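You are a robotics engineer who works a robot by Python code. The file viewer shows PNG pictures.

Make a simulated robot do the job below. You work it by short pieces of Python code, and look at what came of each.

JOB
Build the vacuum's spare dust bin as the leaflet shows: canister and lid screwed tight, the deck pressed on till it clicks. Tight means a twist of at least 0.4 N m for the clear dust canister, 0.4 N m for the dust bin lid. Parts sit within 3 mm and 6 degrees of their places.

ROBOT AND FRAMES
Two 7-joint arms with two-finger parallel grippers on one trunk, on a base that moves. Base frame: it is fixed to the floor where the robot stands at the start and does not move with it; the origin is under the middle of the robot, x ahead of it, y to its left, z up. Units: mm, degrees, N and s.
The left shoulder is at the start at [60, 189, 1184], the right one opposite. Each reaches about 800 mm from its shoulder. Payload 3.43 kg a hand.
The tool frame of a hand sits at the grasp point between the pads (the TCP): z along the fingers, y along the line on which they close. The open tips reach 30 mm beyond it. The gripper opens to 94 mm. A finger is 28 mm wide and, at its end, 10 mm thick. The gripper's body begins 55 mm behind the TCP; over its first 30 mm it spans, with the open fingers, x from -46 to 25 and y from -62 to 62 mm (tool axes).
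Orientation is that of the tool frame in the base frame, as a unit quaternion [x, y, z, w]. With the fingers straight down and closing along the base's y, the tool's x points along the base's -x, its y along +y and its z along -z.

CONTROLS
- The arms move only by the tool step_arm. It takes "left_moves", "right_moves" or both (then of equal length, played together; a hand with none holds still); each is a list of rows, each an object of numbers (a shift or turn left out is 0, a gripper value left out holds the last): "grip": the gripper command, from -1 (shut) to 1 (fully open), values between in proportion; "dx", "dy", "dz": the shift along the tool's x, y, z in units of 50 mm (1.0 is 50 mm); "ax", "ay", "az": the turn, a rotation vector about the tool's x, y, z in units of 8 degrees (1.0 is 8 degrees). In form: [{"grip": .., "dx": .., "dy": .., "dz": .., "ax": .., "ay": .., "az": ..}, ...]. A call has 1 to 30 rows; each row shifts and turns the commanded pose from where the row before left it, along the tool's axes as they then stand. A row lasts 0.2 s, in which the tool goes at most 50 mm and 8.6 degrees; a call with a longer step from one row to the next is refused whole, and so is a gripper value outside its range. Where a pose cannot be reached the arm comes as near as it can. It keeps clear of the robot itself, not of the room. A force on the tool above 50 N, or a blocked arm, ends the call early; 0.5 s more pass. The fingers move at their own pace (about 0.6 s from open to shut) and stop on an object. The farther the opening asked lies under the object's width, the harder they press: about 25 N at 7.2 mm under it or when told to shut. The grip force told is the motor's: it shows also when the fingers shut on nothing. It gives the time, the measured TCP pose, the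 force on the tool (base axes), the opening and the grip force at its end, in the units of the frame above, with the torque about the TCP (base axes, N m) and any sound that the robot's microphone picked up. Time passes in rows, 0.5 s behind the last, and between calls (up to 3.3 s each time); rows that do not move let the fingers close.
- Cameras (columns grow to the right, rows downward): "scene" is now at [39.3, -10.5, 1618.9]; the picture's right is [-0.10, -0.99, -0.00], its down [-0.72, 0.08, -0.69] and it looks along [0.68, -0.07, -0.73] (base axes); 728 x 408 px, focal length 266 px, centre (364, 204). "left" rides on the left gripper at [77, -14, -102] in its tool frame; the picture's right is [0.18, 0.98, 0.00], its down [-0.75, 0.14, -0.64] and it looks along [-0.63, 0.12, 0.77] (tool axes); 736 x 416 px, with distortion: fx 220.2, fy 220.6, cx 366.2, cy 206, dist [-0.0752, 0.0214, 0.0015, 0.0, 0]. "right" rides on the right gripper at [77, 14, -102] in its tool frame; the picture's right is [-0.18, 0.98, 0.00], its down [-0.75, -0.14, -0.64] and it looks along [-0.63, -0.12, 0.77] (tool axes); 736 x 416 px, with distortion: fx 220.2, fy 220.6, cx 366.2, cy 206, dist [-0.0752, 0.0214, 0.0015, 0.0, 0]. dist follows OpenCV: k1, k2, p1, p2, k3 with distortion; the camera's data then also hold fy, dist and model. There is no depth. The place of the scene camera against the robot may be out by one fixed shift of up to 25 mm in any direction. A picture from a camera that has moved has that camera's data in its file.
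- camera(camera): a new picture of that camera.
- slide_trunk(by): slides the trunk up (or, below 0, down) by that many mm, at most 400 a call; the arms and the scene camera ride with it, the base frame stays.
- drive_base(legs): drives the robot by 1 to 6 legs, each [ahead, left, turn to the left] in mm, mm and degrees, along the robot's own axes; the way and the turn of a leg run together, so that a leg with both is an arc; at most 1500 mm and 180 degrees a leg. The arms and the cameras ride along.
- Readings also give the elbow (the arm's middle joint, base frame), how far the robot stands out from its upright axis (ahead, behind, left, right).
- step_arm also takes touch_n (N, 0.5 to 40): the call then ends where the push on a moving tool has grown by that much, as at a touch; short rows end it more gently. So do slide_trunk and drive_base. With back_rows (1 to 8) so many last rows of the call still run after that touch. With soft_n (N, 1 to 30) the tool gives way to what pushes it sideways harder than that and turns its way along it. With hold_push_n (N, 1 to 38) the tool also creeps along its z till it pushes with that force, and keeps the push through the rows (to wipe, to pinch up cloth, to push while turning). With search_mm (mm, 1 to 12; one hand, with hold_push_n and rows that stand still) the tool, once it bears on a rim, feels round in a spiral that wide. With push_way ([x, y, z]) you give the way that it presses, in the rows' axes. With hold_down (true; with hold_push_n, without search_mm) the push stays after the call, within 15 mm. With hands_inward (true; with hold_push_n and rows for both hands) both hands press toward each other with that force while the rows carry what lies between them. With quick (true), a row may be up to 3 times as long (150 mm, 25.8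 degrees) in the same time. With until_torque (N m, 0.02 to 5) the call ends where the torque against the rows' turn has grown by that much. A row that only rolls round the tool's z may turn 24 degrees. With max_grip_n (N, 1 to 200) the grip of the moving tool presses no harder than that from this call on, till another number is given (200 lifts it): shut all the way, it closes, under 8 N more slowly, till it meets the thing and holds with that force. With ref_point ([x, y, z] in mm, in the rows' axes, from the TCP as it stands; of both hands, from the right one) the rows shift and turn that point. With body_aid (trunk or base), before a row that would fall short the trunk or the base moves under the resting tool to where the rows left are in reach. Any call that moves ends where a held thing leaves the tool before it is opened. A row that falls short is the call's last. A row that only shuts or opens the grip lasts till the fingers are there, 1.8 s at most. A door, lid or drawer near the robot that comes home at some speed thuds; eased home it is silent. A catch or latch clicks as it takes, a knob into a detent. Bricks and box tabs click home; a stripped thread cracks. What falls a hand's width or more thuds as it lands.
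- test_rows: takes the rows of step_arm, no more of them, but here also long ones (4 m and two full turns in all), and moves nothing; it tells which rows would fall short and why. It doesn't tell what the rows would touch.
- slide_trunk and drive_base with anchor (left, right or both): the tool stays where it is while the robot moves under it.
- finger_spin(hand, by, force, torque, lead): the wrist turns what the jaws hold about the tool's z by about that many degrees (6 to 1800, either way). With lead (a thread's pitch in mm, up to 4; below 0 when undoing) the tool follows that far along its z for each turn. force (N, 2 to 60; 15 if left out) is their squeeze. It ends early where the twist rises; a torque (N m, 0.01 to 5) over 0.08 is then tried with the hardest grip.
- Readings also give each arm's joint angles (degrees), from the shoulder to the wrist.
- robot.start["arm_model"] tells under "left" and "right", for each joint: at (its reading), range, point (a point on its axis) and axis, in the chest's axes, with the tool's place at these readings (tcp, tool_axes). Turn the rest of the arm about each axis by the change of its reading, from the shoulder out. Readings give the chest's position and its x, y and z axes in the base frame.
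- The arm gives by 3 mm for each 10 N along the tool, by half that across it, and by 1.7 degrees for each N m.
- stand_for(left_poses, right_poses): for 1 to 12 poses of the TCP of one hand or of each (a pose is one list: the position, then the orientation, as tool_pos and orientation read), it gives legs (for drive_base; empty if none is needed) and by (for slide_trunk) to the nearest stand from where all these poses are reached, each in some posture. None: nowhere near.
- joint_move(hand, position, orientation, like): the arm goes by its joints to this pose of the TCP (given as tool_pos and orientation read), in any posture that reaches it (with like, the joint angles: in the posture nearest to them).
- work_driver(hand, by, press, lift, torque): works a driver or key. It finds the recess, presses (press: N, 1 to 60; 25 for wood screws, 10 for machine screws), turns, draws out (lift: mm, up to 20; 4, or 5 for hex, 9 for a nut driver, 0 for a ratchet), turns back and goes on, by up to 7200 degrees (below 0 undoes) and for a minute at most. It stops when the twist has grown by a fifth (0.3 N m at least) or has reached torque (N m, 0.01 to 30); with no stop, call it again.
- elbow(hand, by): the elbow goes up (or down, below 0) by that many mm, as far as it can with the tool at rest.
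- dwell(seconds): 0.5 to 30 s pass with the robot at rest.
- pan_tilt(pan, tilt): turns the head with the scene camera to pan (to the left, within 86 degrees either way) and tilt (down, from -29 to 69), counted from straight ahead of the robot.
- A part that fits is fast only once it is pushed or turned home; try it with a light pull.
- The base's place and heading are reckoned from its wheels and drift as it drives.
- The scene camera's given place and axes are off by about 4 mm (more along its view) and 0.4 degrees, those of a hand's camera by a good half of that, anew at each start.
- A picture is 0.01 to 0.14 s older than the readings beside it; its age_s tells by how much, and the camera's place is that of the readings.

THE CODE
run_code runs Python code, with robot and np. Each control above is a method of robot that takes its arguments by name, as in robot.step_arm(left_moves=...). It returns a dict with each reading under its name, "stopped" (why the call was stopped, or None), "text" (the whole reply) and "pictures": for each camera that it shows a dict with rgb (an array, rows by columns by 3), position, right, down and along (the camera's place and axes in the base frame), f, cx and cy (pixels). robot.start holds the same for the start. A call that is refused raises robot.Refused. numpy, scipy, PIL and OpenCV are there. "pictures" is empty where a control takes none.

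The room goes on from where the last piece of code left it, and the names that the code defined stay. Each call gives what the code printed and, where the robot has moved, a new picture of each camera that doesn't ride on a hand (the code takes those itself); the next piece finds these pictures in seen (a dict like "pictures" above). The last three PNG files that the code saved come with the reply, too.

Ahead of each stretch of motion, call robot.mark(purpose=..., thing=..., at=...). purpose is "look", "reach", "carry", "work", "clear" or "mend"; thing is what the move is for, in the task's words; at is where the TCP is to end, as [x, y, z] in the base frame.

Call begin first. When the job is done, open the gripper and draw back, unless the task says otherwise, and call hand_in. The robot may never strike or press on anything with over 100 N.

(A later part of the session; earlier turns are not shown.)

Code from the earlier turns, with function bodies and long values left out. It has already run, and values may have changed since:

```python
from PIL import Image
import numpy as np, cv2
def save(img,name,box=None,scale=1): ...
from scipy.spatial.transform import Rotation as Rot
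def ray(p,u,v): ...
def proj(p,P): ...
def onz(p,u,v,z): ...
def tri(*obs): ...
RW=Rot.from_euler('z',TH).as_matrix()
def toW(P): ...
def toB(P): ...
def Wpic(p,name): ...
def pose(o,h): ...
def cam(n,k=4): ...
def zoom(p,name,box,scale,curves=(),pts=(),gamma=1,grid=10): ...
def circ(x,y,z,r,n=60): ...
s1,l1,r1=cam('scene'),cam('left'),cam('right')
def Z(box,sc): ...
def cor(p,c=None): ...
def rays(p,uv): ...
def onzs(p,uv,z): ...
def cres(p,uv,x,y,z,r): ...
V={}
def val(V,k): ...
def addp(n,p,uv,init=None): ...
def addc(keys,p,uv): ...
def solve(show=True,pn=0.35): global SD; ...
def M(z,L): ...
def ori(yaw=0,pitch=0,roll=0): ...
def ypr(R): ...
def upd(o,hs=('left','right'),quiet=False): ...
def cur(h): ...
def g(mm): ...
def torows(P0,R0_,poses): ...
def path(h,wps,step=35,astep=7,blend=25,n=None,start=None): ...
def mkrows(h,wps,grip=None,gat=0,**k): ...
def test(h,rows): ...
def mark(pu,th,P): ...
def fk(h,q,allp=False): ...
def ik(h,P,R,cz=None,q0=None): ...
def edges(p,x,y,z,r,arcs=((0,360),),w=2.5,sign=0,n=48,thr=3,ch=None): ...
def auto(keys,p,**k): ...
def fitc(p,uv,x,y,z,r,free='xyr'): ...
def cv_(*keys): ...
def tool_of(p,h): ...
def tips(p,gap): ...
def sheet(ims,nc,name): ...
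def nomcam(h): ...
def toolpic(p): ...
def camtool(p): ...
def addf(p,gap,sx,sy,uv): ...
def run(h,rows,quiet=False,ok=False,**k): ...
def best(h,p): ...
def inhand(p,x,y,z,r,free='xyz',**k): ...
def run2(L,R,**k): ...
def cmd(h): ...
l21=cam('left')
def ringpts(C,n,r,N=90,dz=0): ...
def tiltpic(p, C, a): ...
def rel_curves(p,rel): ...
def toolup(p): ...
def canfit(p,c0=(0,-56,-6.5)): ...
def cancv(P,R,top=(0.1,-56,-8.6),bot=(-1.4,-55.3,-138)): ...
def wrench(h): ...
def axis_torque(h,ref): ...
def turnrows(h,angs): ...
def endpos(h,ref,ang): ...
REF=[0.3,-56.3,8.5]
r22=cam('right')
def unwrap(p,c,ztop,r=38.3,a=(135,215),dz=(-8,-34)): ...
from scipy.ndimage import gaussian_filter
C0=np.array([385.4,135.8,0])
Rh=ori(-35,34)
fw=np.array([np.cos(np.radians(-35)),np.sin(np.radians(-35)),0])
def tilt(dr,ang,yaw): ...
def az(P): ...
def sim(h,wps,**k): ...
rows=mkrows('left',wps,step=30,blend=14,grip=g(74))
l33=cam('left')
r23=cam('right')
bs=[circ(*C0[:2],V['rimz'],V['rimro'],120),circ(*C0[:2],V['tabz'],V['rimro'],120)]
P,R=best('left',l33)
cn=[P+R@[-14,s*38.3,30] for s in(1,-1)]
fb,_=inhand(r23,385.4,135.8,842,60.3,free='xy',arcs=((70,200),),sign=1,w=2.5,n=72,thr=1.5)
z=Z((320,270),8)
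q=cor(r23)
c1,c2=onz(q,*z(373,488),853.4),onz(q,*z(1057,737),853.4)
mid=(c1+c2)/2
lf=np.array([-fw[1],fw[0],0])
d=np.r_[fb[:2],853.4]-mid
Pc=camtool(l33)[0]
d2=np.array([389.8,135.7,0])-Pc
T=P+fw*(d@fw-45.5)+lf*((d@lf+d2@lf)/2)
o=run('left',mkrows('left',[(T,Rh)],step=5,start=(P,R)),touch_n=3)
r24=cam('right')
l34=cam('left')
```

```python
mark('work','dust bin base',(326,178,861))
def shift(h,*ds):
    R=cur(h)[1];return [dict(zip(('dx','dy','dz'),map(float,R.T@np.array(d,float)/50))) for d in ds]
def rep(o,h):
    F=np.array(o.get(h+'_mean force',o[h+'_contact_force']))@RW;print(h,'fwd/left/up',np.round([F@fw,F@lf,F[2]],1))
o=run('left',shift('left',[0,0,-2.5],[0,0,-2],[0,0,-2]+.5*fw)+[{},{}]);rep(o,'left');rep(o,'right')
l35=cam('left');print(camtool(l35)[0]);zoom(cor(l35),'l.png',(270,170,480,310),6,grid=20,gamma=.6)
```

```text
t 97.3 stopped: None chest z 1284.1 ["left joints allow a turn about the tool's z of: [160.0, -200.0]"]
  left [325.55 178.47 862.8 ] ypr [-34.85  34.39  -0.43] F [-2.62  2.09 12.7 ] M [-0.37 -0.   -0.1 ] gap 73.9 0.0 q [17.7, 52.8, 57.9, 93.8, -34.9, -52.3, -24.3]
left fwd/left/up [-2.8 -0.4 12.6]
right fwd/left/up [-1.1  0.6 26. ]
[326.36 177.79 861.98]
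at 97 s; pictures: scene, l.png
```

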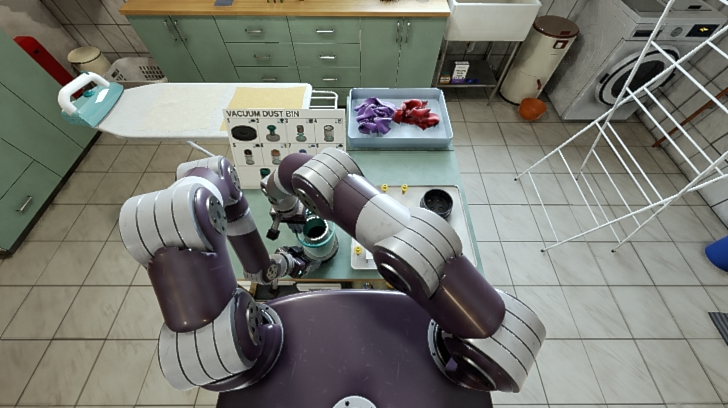

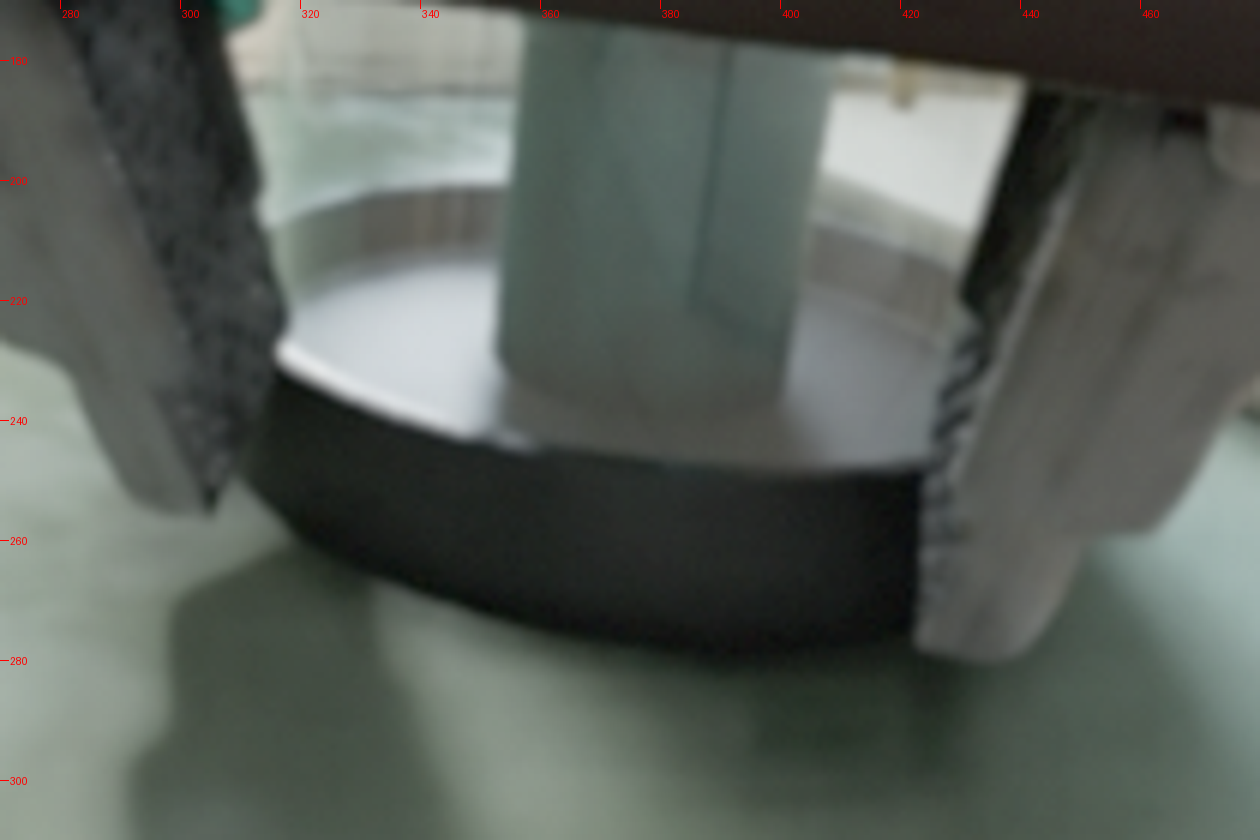

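```python
P,R=cur('left');R2=Rot.from_rotvec(np.radians(-.55)*fw).as_matrix()@R
o=run('left',torows(P,R,[(P+[0,0,-2.2]+.3*fw,R2),(P+[0,0,-4.4]+.6*fw,R2)])+[{},{}]);rep(o,'left');rep(o,'right')
mark('work','clear dust canister',endpos('right',REF,4))
o=run('right',[{}]*7,hold_push_n=1.5);upd(o,('left',));rep(o,'left');rep(o,'right')
print('axis torque',axis_torque('right',REF))
l36=cam('left');r25=cam('right');zoom(cor(l36),'l.png',(270,170,480,310),6,grid=20,gamma=.6)
```

```text
t 98.2 stopped: None chest z 1284.1 ["left joints allow a turn about the tool's z of: [160.0, -200.0]"]
  left [325.53 178.88 860.3 ] ypr [-34.85  34.66  -0.5 ] F [-3.41  1.75 21.5 ] M [-0.4  -0.22  0.  ] gap 74.2 1.5 q [18.1, 53.1, 57.9, 93.5, -35.3, -52.5, -24.3]
left fwd/left/up [-4.6 -1.6 21. ]
right fwd/left/up [ 0.6  1.5 25.2]
t 99.8 stopped: None chest z 1283.7 ["right joints allow a turn about the tool's z of: [110.0, -220.0]"]
  right [392.14 189.63 968.4 ] ypr [-5.26  0.24  0.22] F [4.1  4.85 2.8 ] M [-0.11 -0.19 -0.01] gap 6.1 25.0 q [-48.7, 62.6, 13.5, 64.7, 0.0, 38.9, 53.9]
t 99.8 stopped: None chest z 1283.7 ["right joints allow a turn about the tool's z of: [110.0, -220.0]"]
  left [325.38 179.12 861.2 ] ypr [-34.61  35.    -1.24] F [-5.67  1.21 22.7 ] M [-0.53 -0.16 -0.22] gap 75.4 3.6 q [18.5, 53.3, 57.8, 93.5, -36.2, -52.6, -23.9]
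left fwd/left/up [-5.2 -3.2 22.5]
right fwd/left/up [0.4 6.  4.6]
axis torque -0.21338091834560122
at 100 s; pictures: scene, l.png
```

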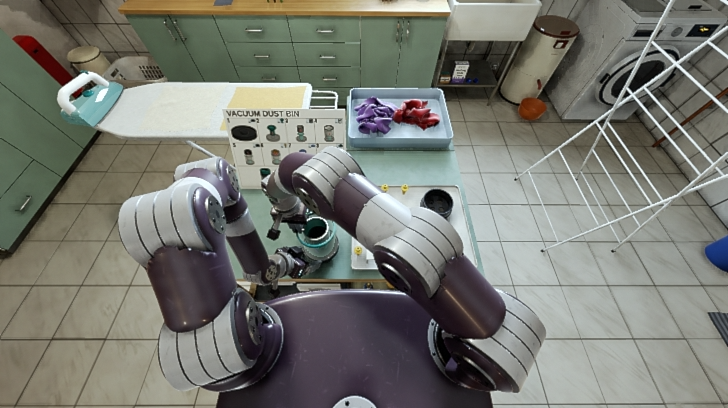

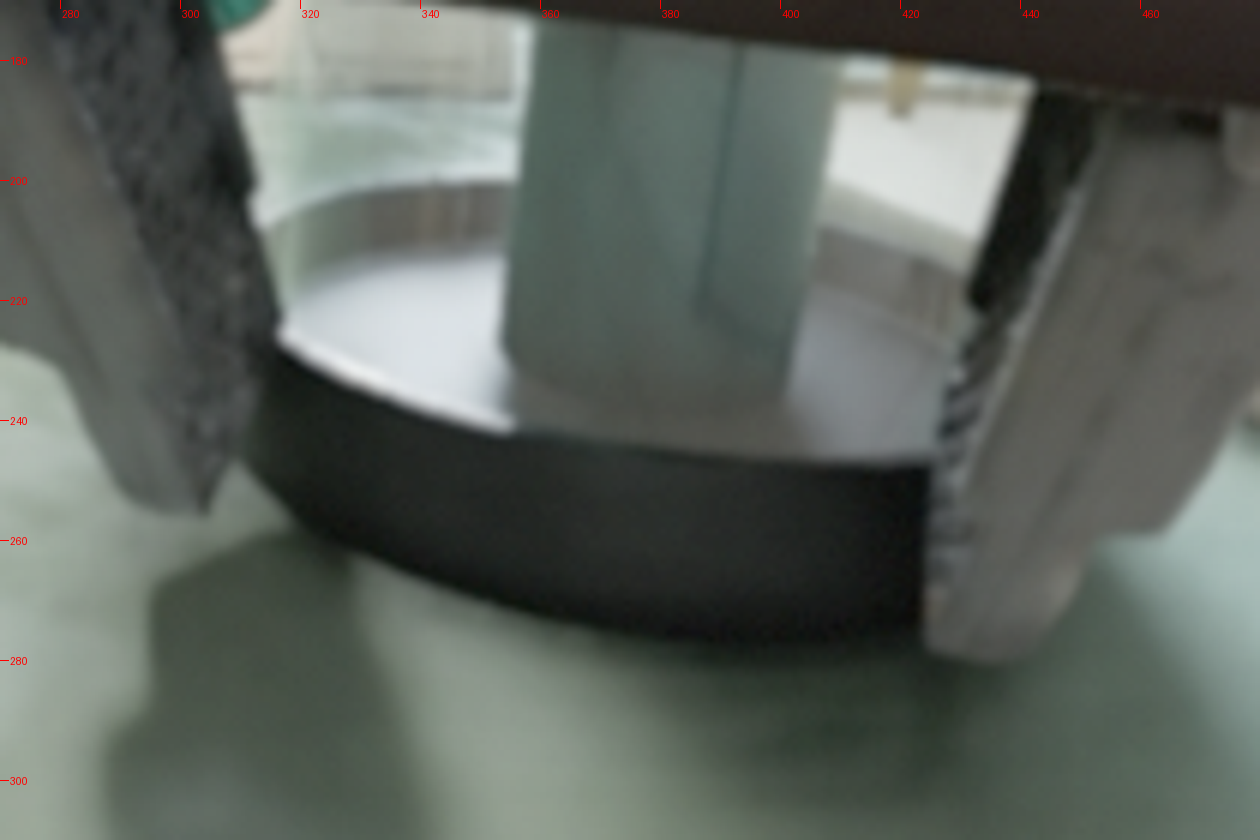

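```python
rows=turnrows('right',[.8]*5);rows[0]['dy']=.014;rows[1]['dy']=.014
o=run('right',rows,ref_point=REF,until_torque=0.85);upd(o,('left',))
def left_axis():
    P,R=cur('left');F,Mo=wrench('left');return (Mo+np.cross((P-C0)*[1,1,0]/1000,F))[2]
print('axis torque',axis_torque('right',REF),'left',left_axis())
l37=cam('left');r26=cam('right');zoom(cor(l37),'l.png',(270,170,480,310),6,grid=20,gamma=.6)
def patt(ps):
    U=[]
    for p in ps:
        t=toolup(p);uv=edges(t,0,-56.3,-8,35.2,arcs=((115,260),),sign=1,w=4,n=72);f=fitc(t,uv,0,-56.3,-8,35.2,'xy')
        im,A=unwrap(t,f[0],-8,a=(110,175),dz=(-8,-34));h=im-gaussian_filter(im,10);U.append(np.clip(128+8*h,0,255).astype(np.uint8))
    Image.fromarray(np.vstack(U)).resize((780,208*len(ps))).save('t.png')
patt([r22,r25,r26])
```

```text
t 101.3 stopped: None chest z 1284.2 ["right joints allow a turn about the tool's z of: [110.0, -230.0]"]
  right [394.1 188.3 969.6] ypr [-8.02  0.22 -0.24] F [-0.76 -1.17  5.2 ] M [-0.04 -0.23  0.55] gap 6.2 25.0 q [-48.5, 63.3, 13.1, 63.8, -0.4, 40.0, 56.9]
t 101.3 stopped: None chest z 1284.2 ["right joints allow a turn about the tool's z of: [110.0, -230.0]"]
  left [325.77 179.03 860.8 ] ypr [-34.18  35.09  -1.84] F [-2.91  2.15 20.9 ] M [-0.78  0.01 -0.17] gap 74.3 1.4 q [18.9, 53.6, 57.4, 93.4, -37.1, -52.1, -23.1]
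axis torque 0.5828858650125996 left -0.17247398707075293
at 101 s; pictures: scene, l.png, t.png
```

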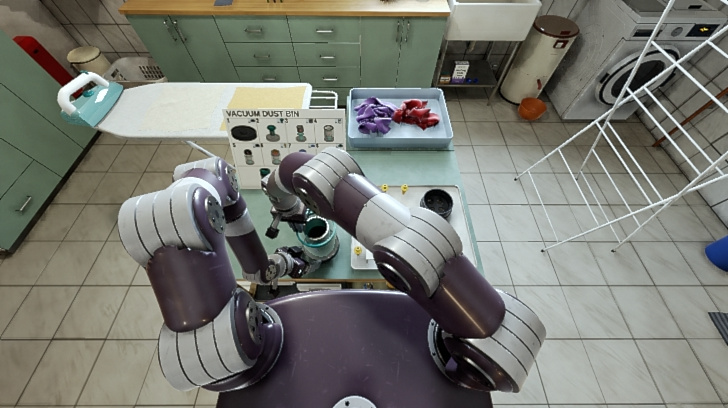

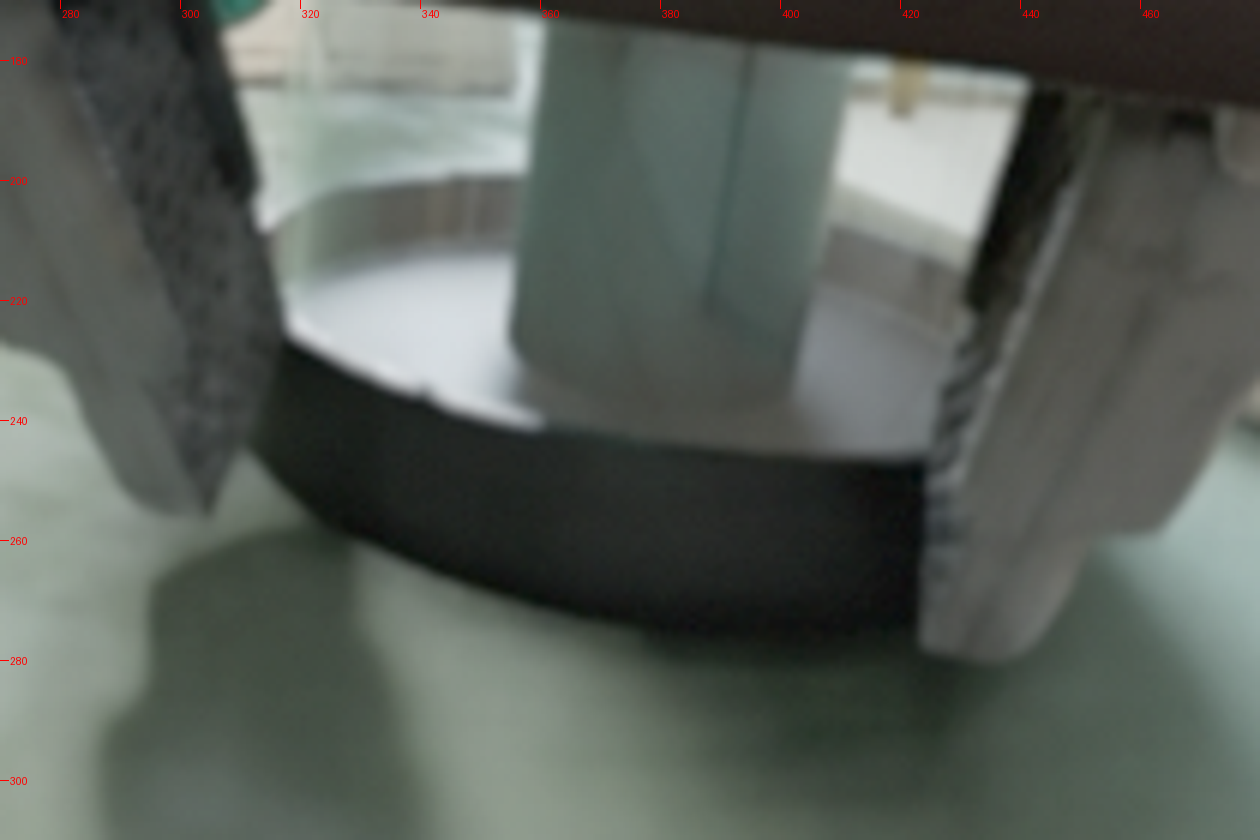

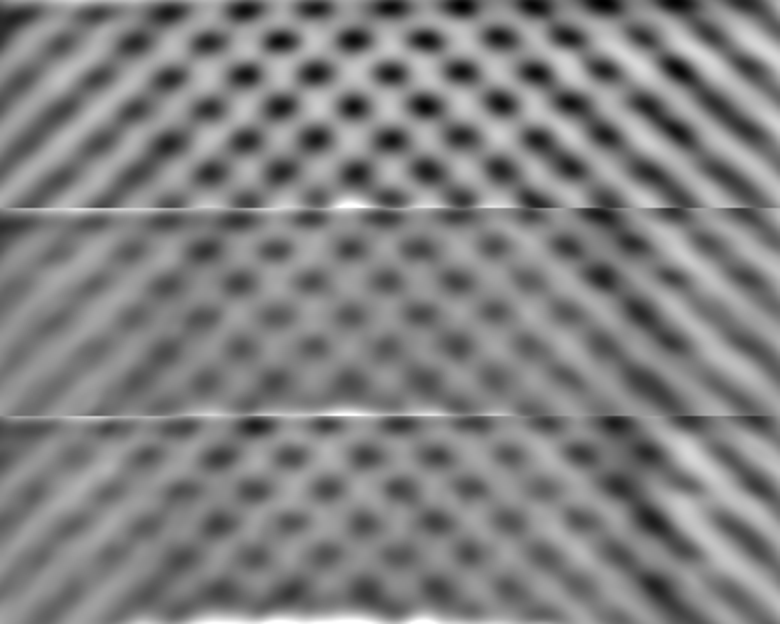

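```python
rows=turnrows('right',[.45,.45,.3])
for r_ in rows: r_['dz']=-.02
o=run('right',rows,ref_point=REF,until_torque=0.2);upd(o,('left',))
print('axis torque',axis_torque('right',REF),'left',left_axis())
r27=cam('right');patt([r25,r26,r27])
# the deck, from the pictures taken so far
V.update(dkx=552,dky=-292,dkz=870,dkri=52,dkro=55)
zoom(cor(r1),'r.png',(350,200,420,270),14,grid=10,gamma=.5)
zoom(cor(r23),'r2.png',(545,105,645,175),13,grid=10,gamma=.5)
```

```text
t 102.1 stopped: None chest z 1283.9 ["right joints allow a turn about the tool's z of: [110.0, -230.0]"]
  right [395.18 187.14 967.5 ] ypr [-9.51  0.22 -0.46] F [ 0.81 -3.85 -0.8 ] M [-0.08 -0.32  0.52] gap 6.4 24.9 q [-48.4, 63.3, 13.0, 63.7, -0.6, 40.2, 58.4]
t 102.1 stopped: None chest z 1283.9 ["right joints allow a turn about the tool's z of: [110.0, -230.0]"]
  left [325.57 179.08 860.7 ] ypr [-33.96  34.93  -2.2 ] F [-3.43  3.08 20.1 ] M [-0.91  0.14 -0.18] gap 73.9 0.3 q [19.0, 53.6, 57.3, 93.4, -37.4, -51.9, -22.9]
axis torque 0.43784032975380405 left -0.21590061351605136
at 102 s; pictures: scene, t.png, r.png, r2.png
```

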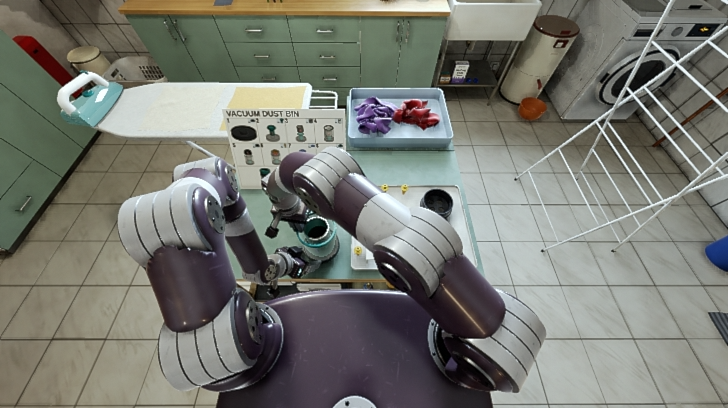

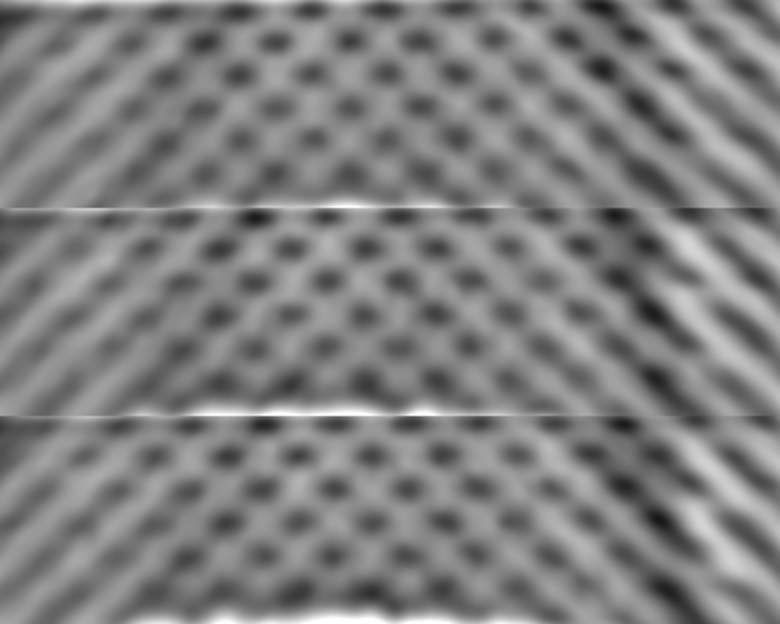

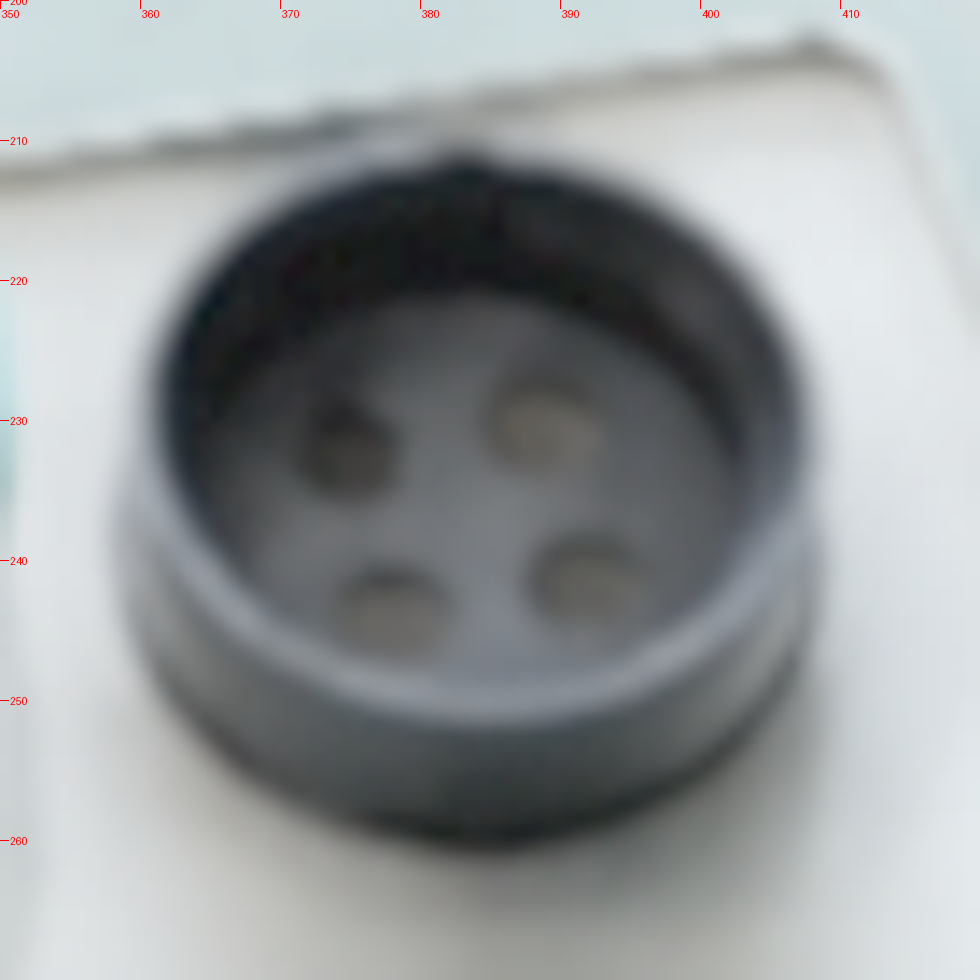

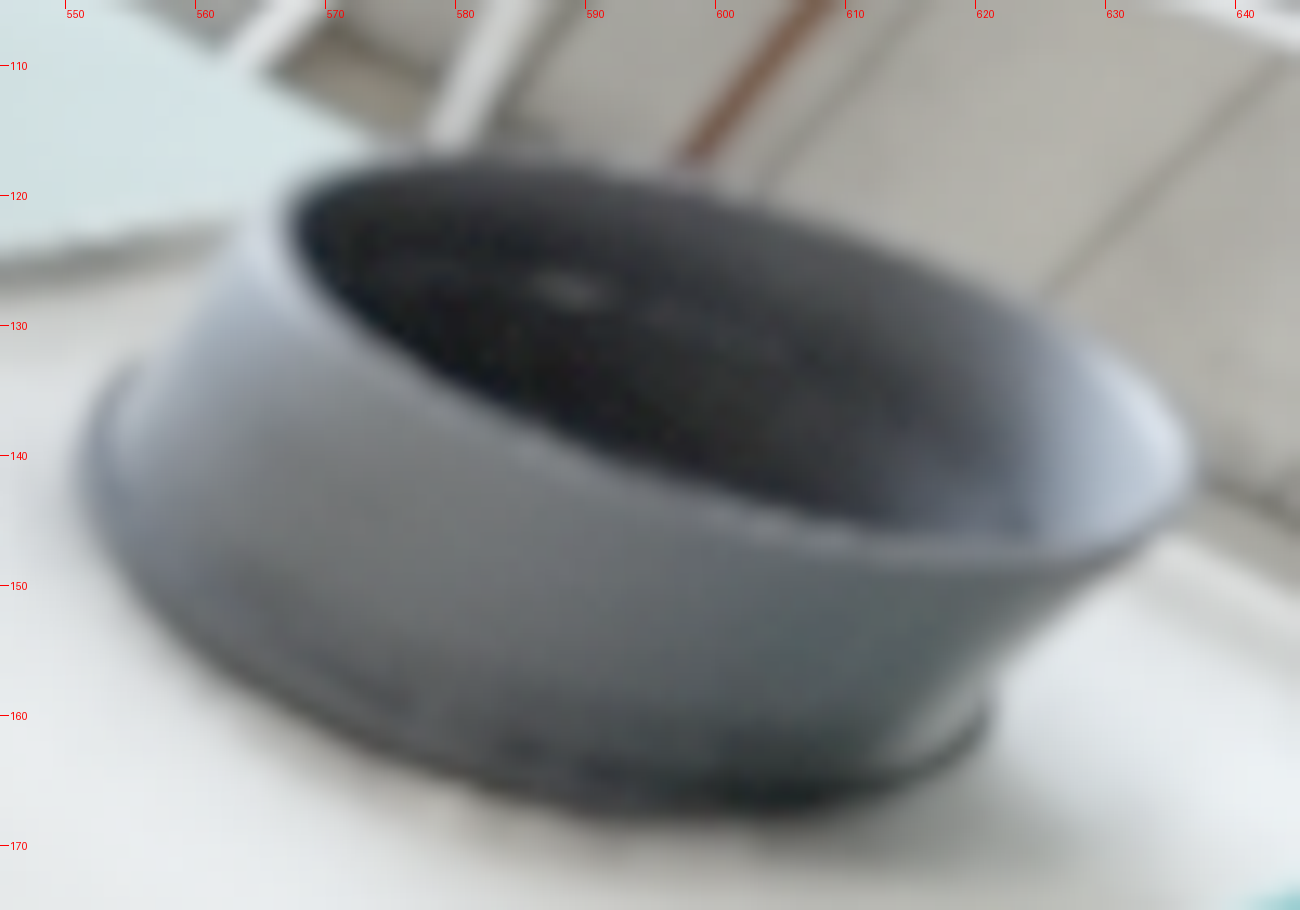

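```python
o=run('right',turnrows('right',[.6]*4),ref_point=REF,until_torque=0.3);upd(o,('left',))
print('axis torque',axis_torque('right',REF),'left',left_axis())
r28=cam('right');l38=cam('left');patt([r26,r27,r28])
zoom(cor(l38),'l.png',(270,170,480,310),6,grid=20,gamma=.6)
zoom(cor(r28),'r.png',(340,220,520,380),7,grid=20,gamma=.6)
```

```text
t 103.2 stopped: None chest z 1284.0 ["right joints allow a turn about the tool's z of: [110.0, -230.0]"]
  right [396.42 187.19 968.4 ] ypr [-11.57   0.23  -0.46] F [ 0.79 -4.46  0.4 ] M [-0.17 -0.13  0.6 ] gap 6.8 25.3 q [-48.1, 63.3, 13.1, 63.8, -0.4, 40.1, 60.0]
t 103.2 stopped: None chest z 1284.0 ["right joints allow a turn about the tool's z of: [110.0, -230.0]"]
  left [325.52 179.29 860.6 ] ypr [-33.84  34.77  -2.14] F [-4.89  4.42 21.4 ] M [-0.88  0.14 -0.21] gap 73.8 0.0 q [19.0, 53.6, 57.3, 93.4, -37.3, -51.8, -22.9]
axis torque 0.5049484888544011 left -0.2618678470384861
at 103 s; pictures: scene, t.png, l.png, r.png
```

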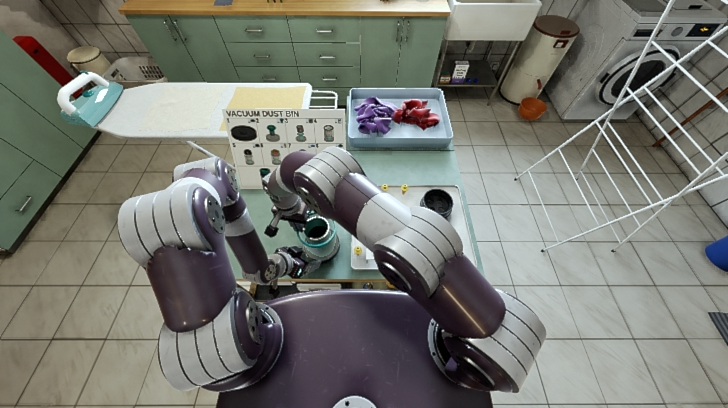

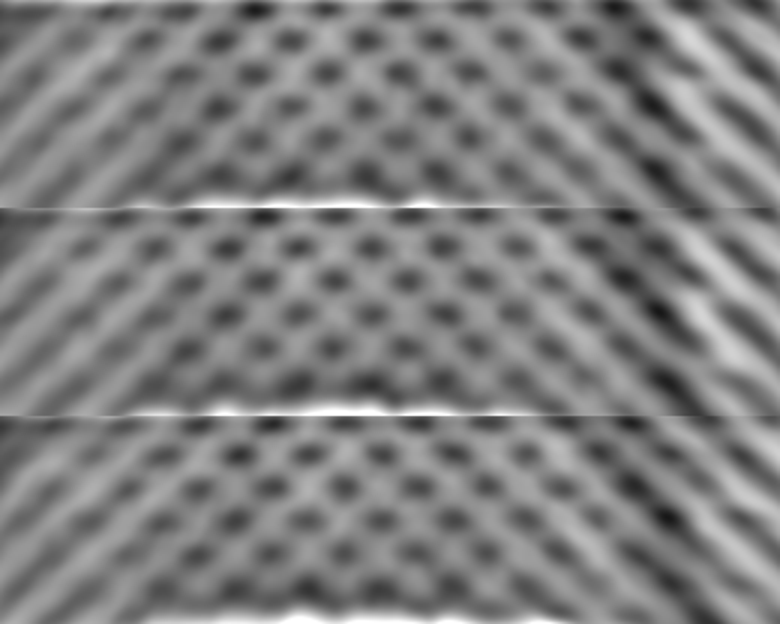

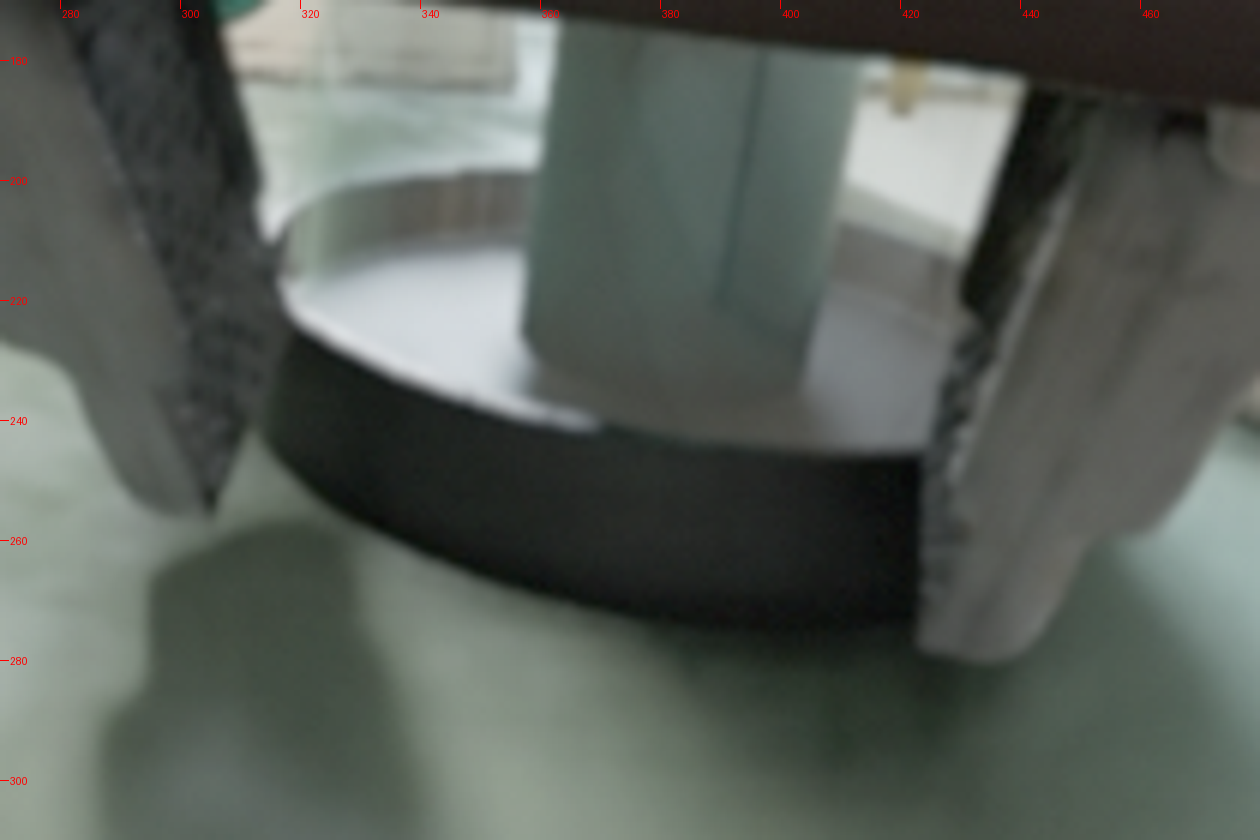

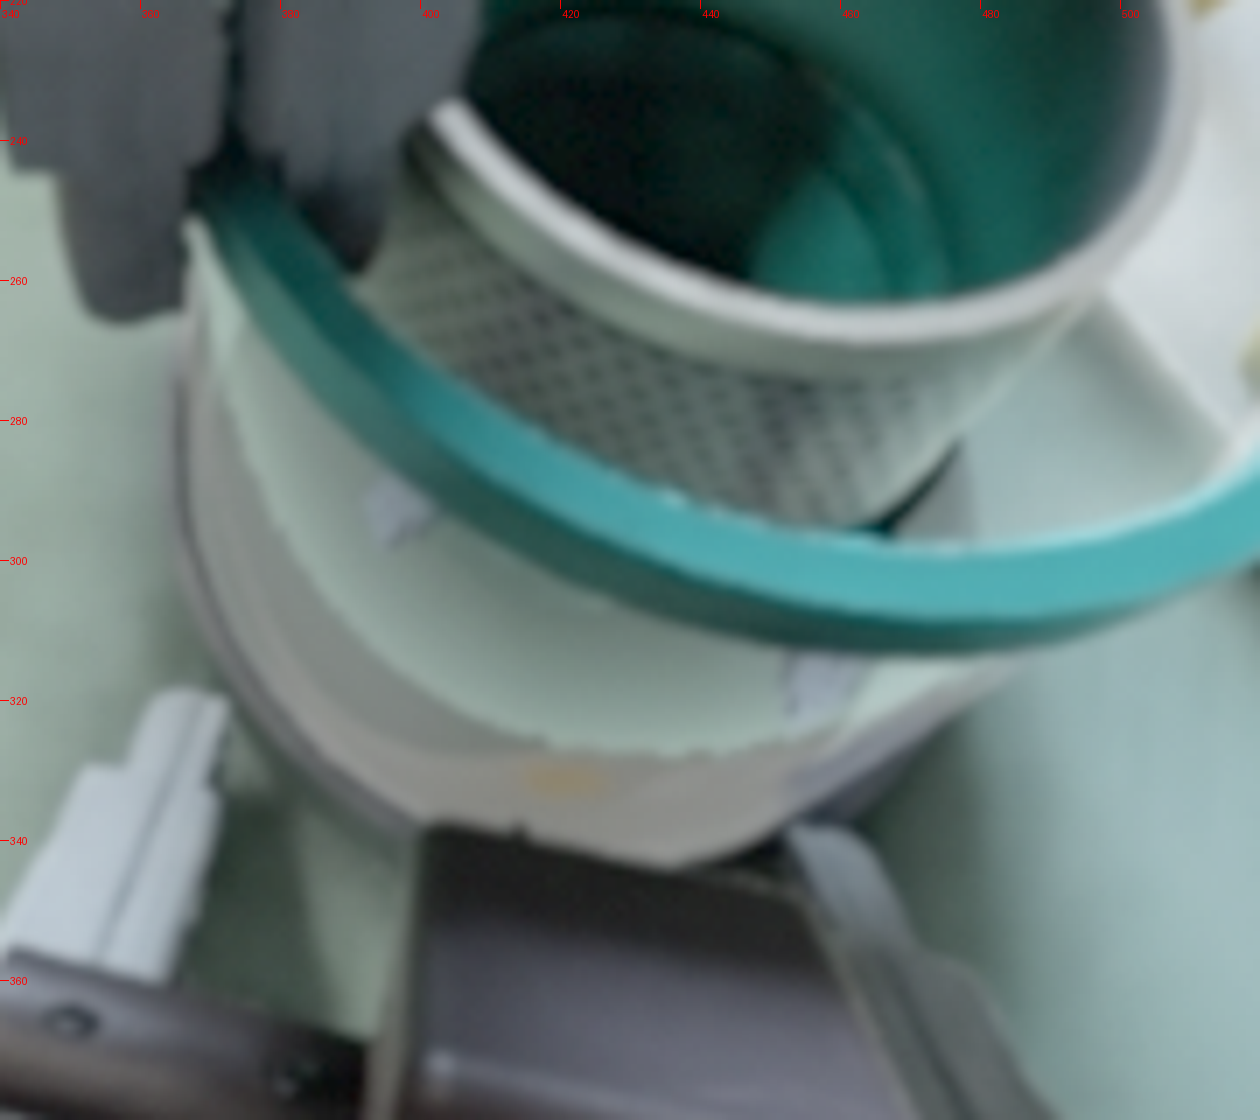

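```python
V.update(dkx=550,dky=-288,dkz=872,dkri=52,dkro=55,dfz=828,dfr=58,dflz=832)
z=Z((350,200),14)
addc(('dkx','dky','dkz','dkri'),r1,M(z,[(157,410),(190,295),(270,210),(370,167),(560,170),(680,220),(765,305),(803,410),(190,535),(270,622),(370,668),(490,686),(620,660),(720,598)]))
addc(('dkx','dky','dkz','dkro'),r1,M(z,[(170,560),(260,655),(370,708),(490,725),(630,698),(735,632)]))
addc(('dkx','dky','dfz','dfr'),r1,M(z,[(110,540),(135,665),(220,770),(340,835),(480,855),(630,825),(750,745),(824,590)]))
z=Z((545,105),13)
addc(('dkx','dky','dkz','dkri'),r23,M(z,[(293,225),(350,180),(480,162),(640,175),(800,222),(960,282),(1100,355),(1185,455),(1100,533),(960,538),(800,512),(640,465),(480,395),(350,315)]))
addc(('dkx','dky','dfz','dfr'),r23,M(z,[(75,470),(120,575),(220,675),(360,755),(520,808),(680,826),(840,815),(940,780)]))
z=Z((480,80),5)
addc(('dkx','dky','dkz','dkro'),l21,M(z,[(725,250),(800,232),(1060,280),(1150,335)]))
del V['dflz']
solve(('dk','df','C','D'),pn=.8)
C0=np.array([387,131.5,0]);Rs=ori(-80,45);f2=np.array([np.cos(np.radians(-80)),np.sin(np.radians(-80)),0])
Lw=[((322,182,878),Rh),((296,222,885),Rh),(C0-172*f2+[0,0,1003],Rs)]
sim('left',Lw+[(C0-57*f2+[0,0,988],Rs)],step=35,blend=10)
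```

```text
Dtipx=601.8(0.8) Dtipy=-167.8(0.7) Dtipz=828.2(1.1) Ctipx=603.8(1.4) Ctipy=-92.9(0.8) Ctipz=824.9(1.6) Ctopx=602.5(0.7) Ctopy=-93.1(0.7) Ctopz=881.2(0.9) Dtopx=603.7(0.8) Dtopy=-167.8(0.7) Dtopz=879.1(1.0) dkx=542.4(0.8) dky=-285.0(0.8) dkz=872.0(1.0) dkri=50.9(0.3) dkro=56.0(0.3) dfz=829.6(1.1) dfr=58.4(0.3)
{'left': array([ 1.62, -1.87,  4.66, -0.1 ,  0.13, -0.09]), 'right': array([-0.43, -0.59, -0.79, -0.03, -0.12,  0.09]), 'scene': array([11.73,  8.58,  7.57, -0.05,  0.24, -0.15])}
big res [('left', 'Dtipz', 1.21), ('left', 'canz', 0.66), ('right', 'canz', 0.64), ('right', 'conz', 0.68), ('left', 'rimz', 0.54), ('left', 'fz', 0.59), ('left', 'fz', 0.57), ('left', 'rimz', 0.85), ('left', 'rimz', 0.63), ('left', 'floorz', 0.6), ('left', 'rimz', 1.18), ('left', 'conz', 0.67), ('left', 'cfz', 0.72), ('left', 'canzb', 0.55), ('left', 'canz', 0.63), ('left', 'canzb', 0.78), ('right', 'canz', 0.54), ('right', 'canz0', 0.52), ('left', 'Dtipz', 0.54), ('left', 'tabz', 0.53), ('left', 'Dtopz', 0.55), ('right', 'dfz', 0.51), ('right', 'dkz', 0.61), ('right', 'dfz', 0.63), ('left', 'dkz', 0.63)]
[321. 184. 875.] [ 20.  50.  58.  97. -36. -52. -26.] 0.0 [[305.0, 279.0, 1305.0], [227.0, 250.0, 1045.0]]
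[304. 210. 883.] [ 30.  48.  58.  99. -41. -50. -31.] 0.0 [[285.0, 320.0, 1314.0], [213.0, 278.0, 1054.0]]
[301. 229. 895.] [ 37.  47.  55. 101. -51. -45. -32.] 0.0 [[270.0, 348.0, 1326.0], [211.0, 304.0, 1063.0]]
[310. 241. 913.] [ 40.  46.  49. 103. -64. -41. -27.] 0.0 [[265.0, 362.0, 1346.0], [227.0, 330.0, 1078.0]]
[319. 252. 930.] [ 42.  47.  42. 105. -79. -39. -19.] 0.0 [[263.0, 373.0, 1361.0], [240.0, 352.0, 1090.0]]
[329. 264. 948.] [ 43.  48.  34. 105. -94. -39. -10.] 0.0 [[263.0, 380.0, 1379.0], [265.0, 381.0, 1106.0]]
[338. 276. 965.] [  43.   49.   28.  105. -108.  -41.   -1.] 0.0 [[265.0, 382.0, 1391.0], [284.0, 399.0, 1119.0]]
[347. 288. 983.] [  43.   50.   23.  102. -120.  -45.    7.] 0.0 [[266.0, 382.0, 1400.0], [309.0, 422.0, 1133.0]]
[ 356.  298. 1000.] [  43.   51.   19.   99. -130.  -51.   12.] 0.0 [[267.0, 383.0, 1406.0], [330.0, 441.0, 1147.0]]
[362. 272. 999.] [  39.   50.   21.  101. -126.  -50.   10.] 0.0 [[279.0, 367.0, 1406.0], [335.0, 412.0, 1143.0]]
[368. 238. 995.] [  34.   49.   23.  102. -119.  -48.    7.] 0.0 [[292.0, 347.0, 1405.0], [344.0, 381.0, 1139.0]]
[374. 204. 990.] [  29.   48.   25.  103. -112.  -46.    4.] 0.0 [[304.0, 325.0, 1404.0], [351.0, 351.0, 1137.0]]
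[377. 188. 988.] [  26.   48.   26.  104. -108.  -46.    3.] 0.0 [[310.0, 312.0, 1401.0], [350.0, 331.0, 1132.0]]
at 103 s; pictures: none, as the robot has not moved
```

```python
mark('clear','clear dust canister',(396,187,1010))
run('right',[{'az':-.12,'grip':g(13)},{}],quiet=True)
mark('reach','deck',(489.5,-285,884))
P,R=cur('right')
Rr=mkrows('right',[(P+[0,0,30],R),(P+[0,0,62],R),((440,20,1035),ori(25)),((487,-270,975),ori(85)),((489.5,-285,930),ori(90))],n=20,blend=12,grip=g(28),gat=.4)
st=cmd('left');print(st[0])
Lw=[((321,182,878),Rh),((296,222,885),Rh),(C0-172*f2+[0,0,1003],Rs)]
a=path('left',Lw[:2],n=7,blend=8,start=(st[0],ori(-35,34,-.5)));b=path('left',Lw[2:],n=13,start=(a[2][-1][0],a[2][-1][1]));b[2][3][2]=1
L=torows(a[0],a[1],a[2]+b[2])
print(robot.test_rows(left_moves=L,right_moves=Rr)['text'])
run2(L,Rr)
r29=cam('right');l39=cam('left');s8=cam('scene')
cs=[cv_('dkx','dky','dkz','dkri'),cv_('dkx','dky','dfz','dfr')]
zoom(cor(r29),'r.png',(340,180,540,370),6.5,grid=20,curves=cs,gamma=.5)
zoom(cor(l39),'l.png',(0,0,736,416),2,gamma=0.8,grid=50)
zoom(cor(r29),'r2.png',(0,0,736,416),2,gamma=0.8,grid=50)
```

```text
[327.96 177.61 854.34]
every row is in reach
t 110.1 stopped: None chest z 1285.2 ["left joints allow a turn about the tool's z of: [190.0, -160.0]", "right joints allow a turn about the tool's z of: [270.0, -70.0]"]
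  left [ 356.69  299.64 1002.4 ] ypr [-79.38  44.75  -0.15] F [ 0.73  0.05 -0.2 ] M [ 0.02 -0.   -0.01] gap 94.0 0.1 q [43.3, 51.0, 18.1, 100.2, -130.7, -51.3, 11.6]
  right [ 491.7  -284.02  928.3 ] ypr [90.15  0.09  0.07] F [ 0.28 -1.08  0.3 ] M [-0.01  0.01  0.  ] gap 28.3 0.1 q [12.8, 56.3, 23.6, 75.1, 0.4, 25.0, -103.3]
at 110 s; pictures: scene, r.png, l.png, r2.png
```

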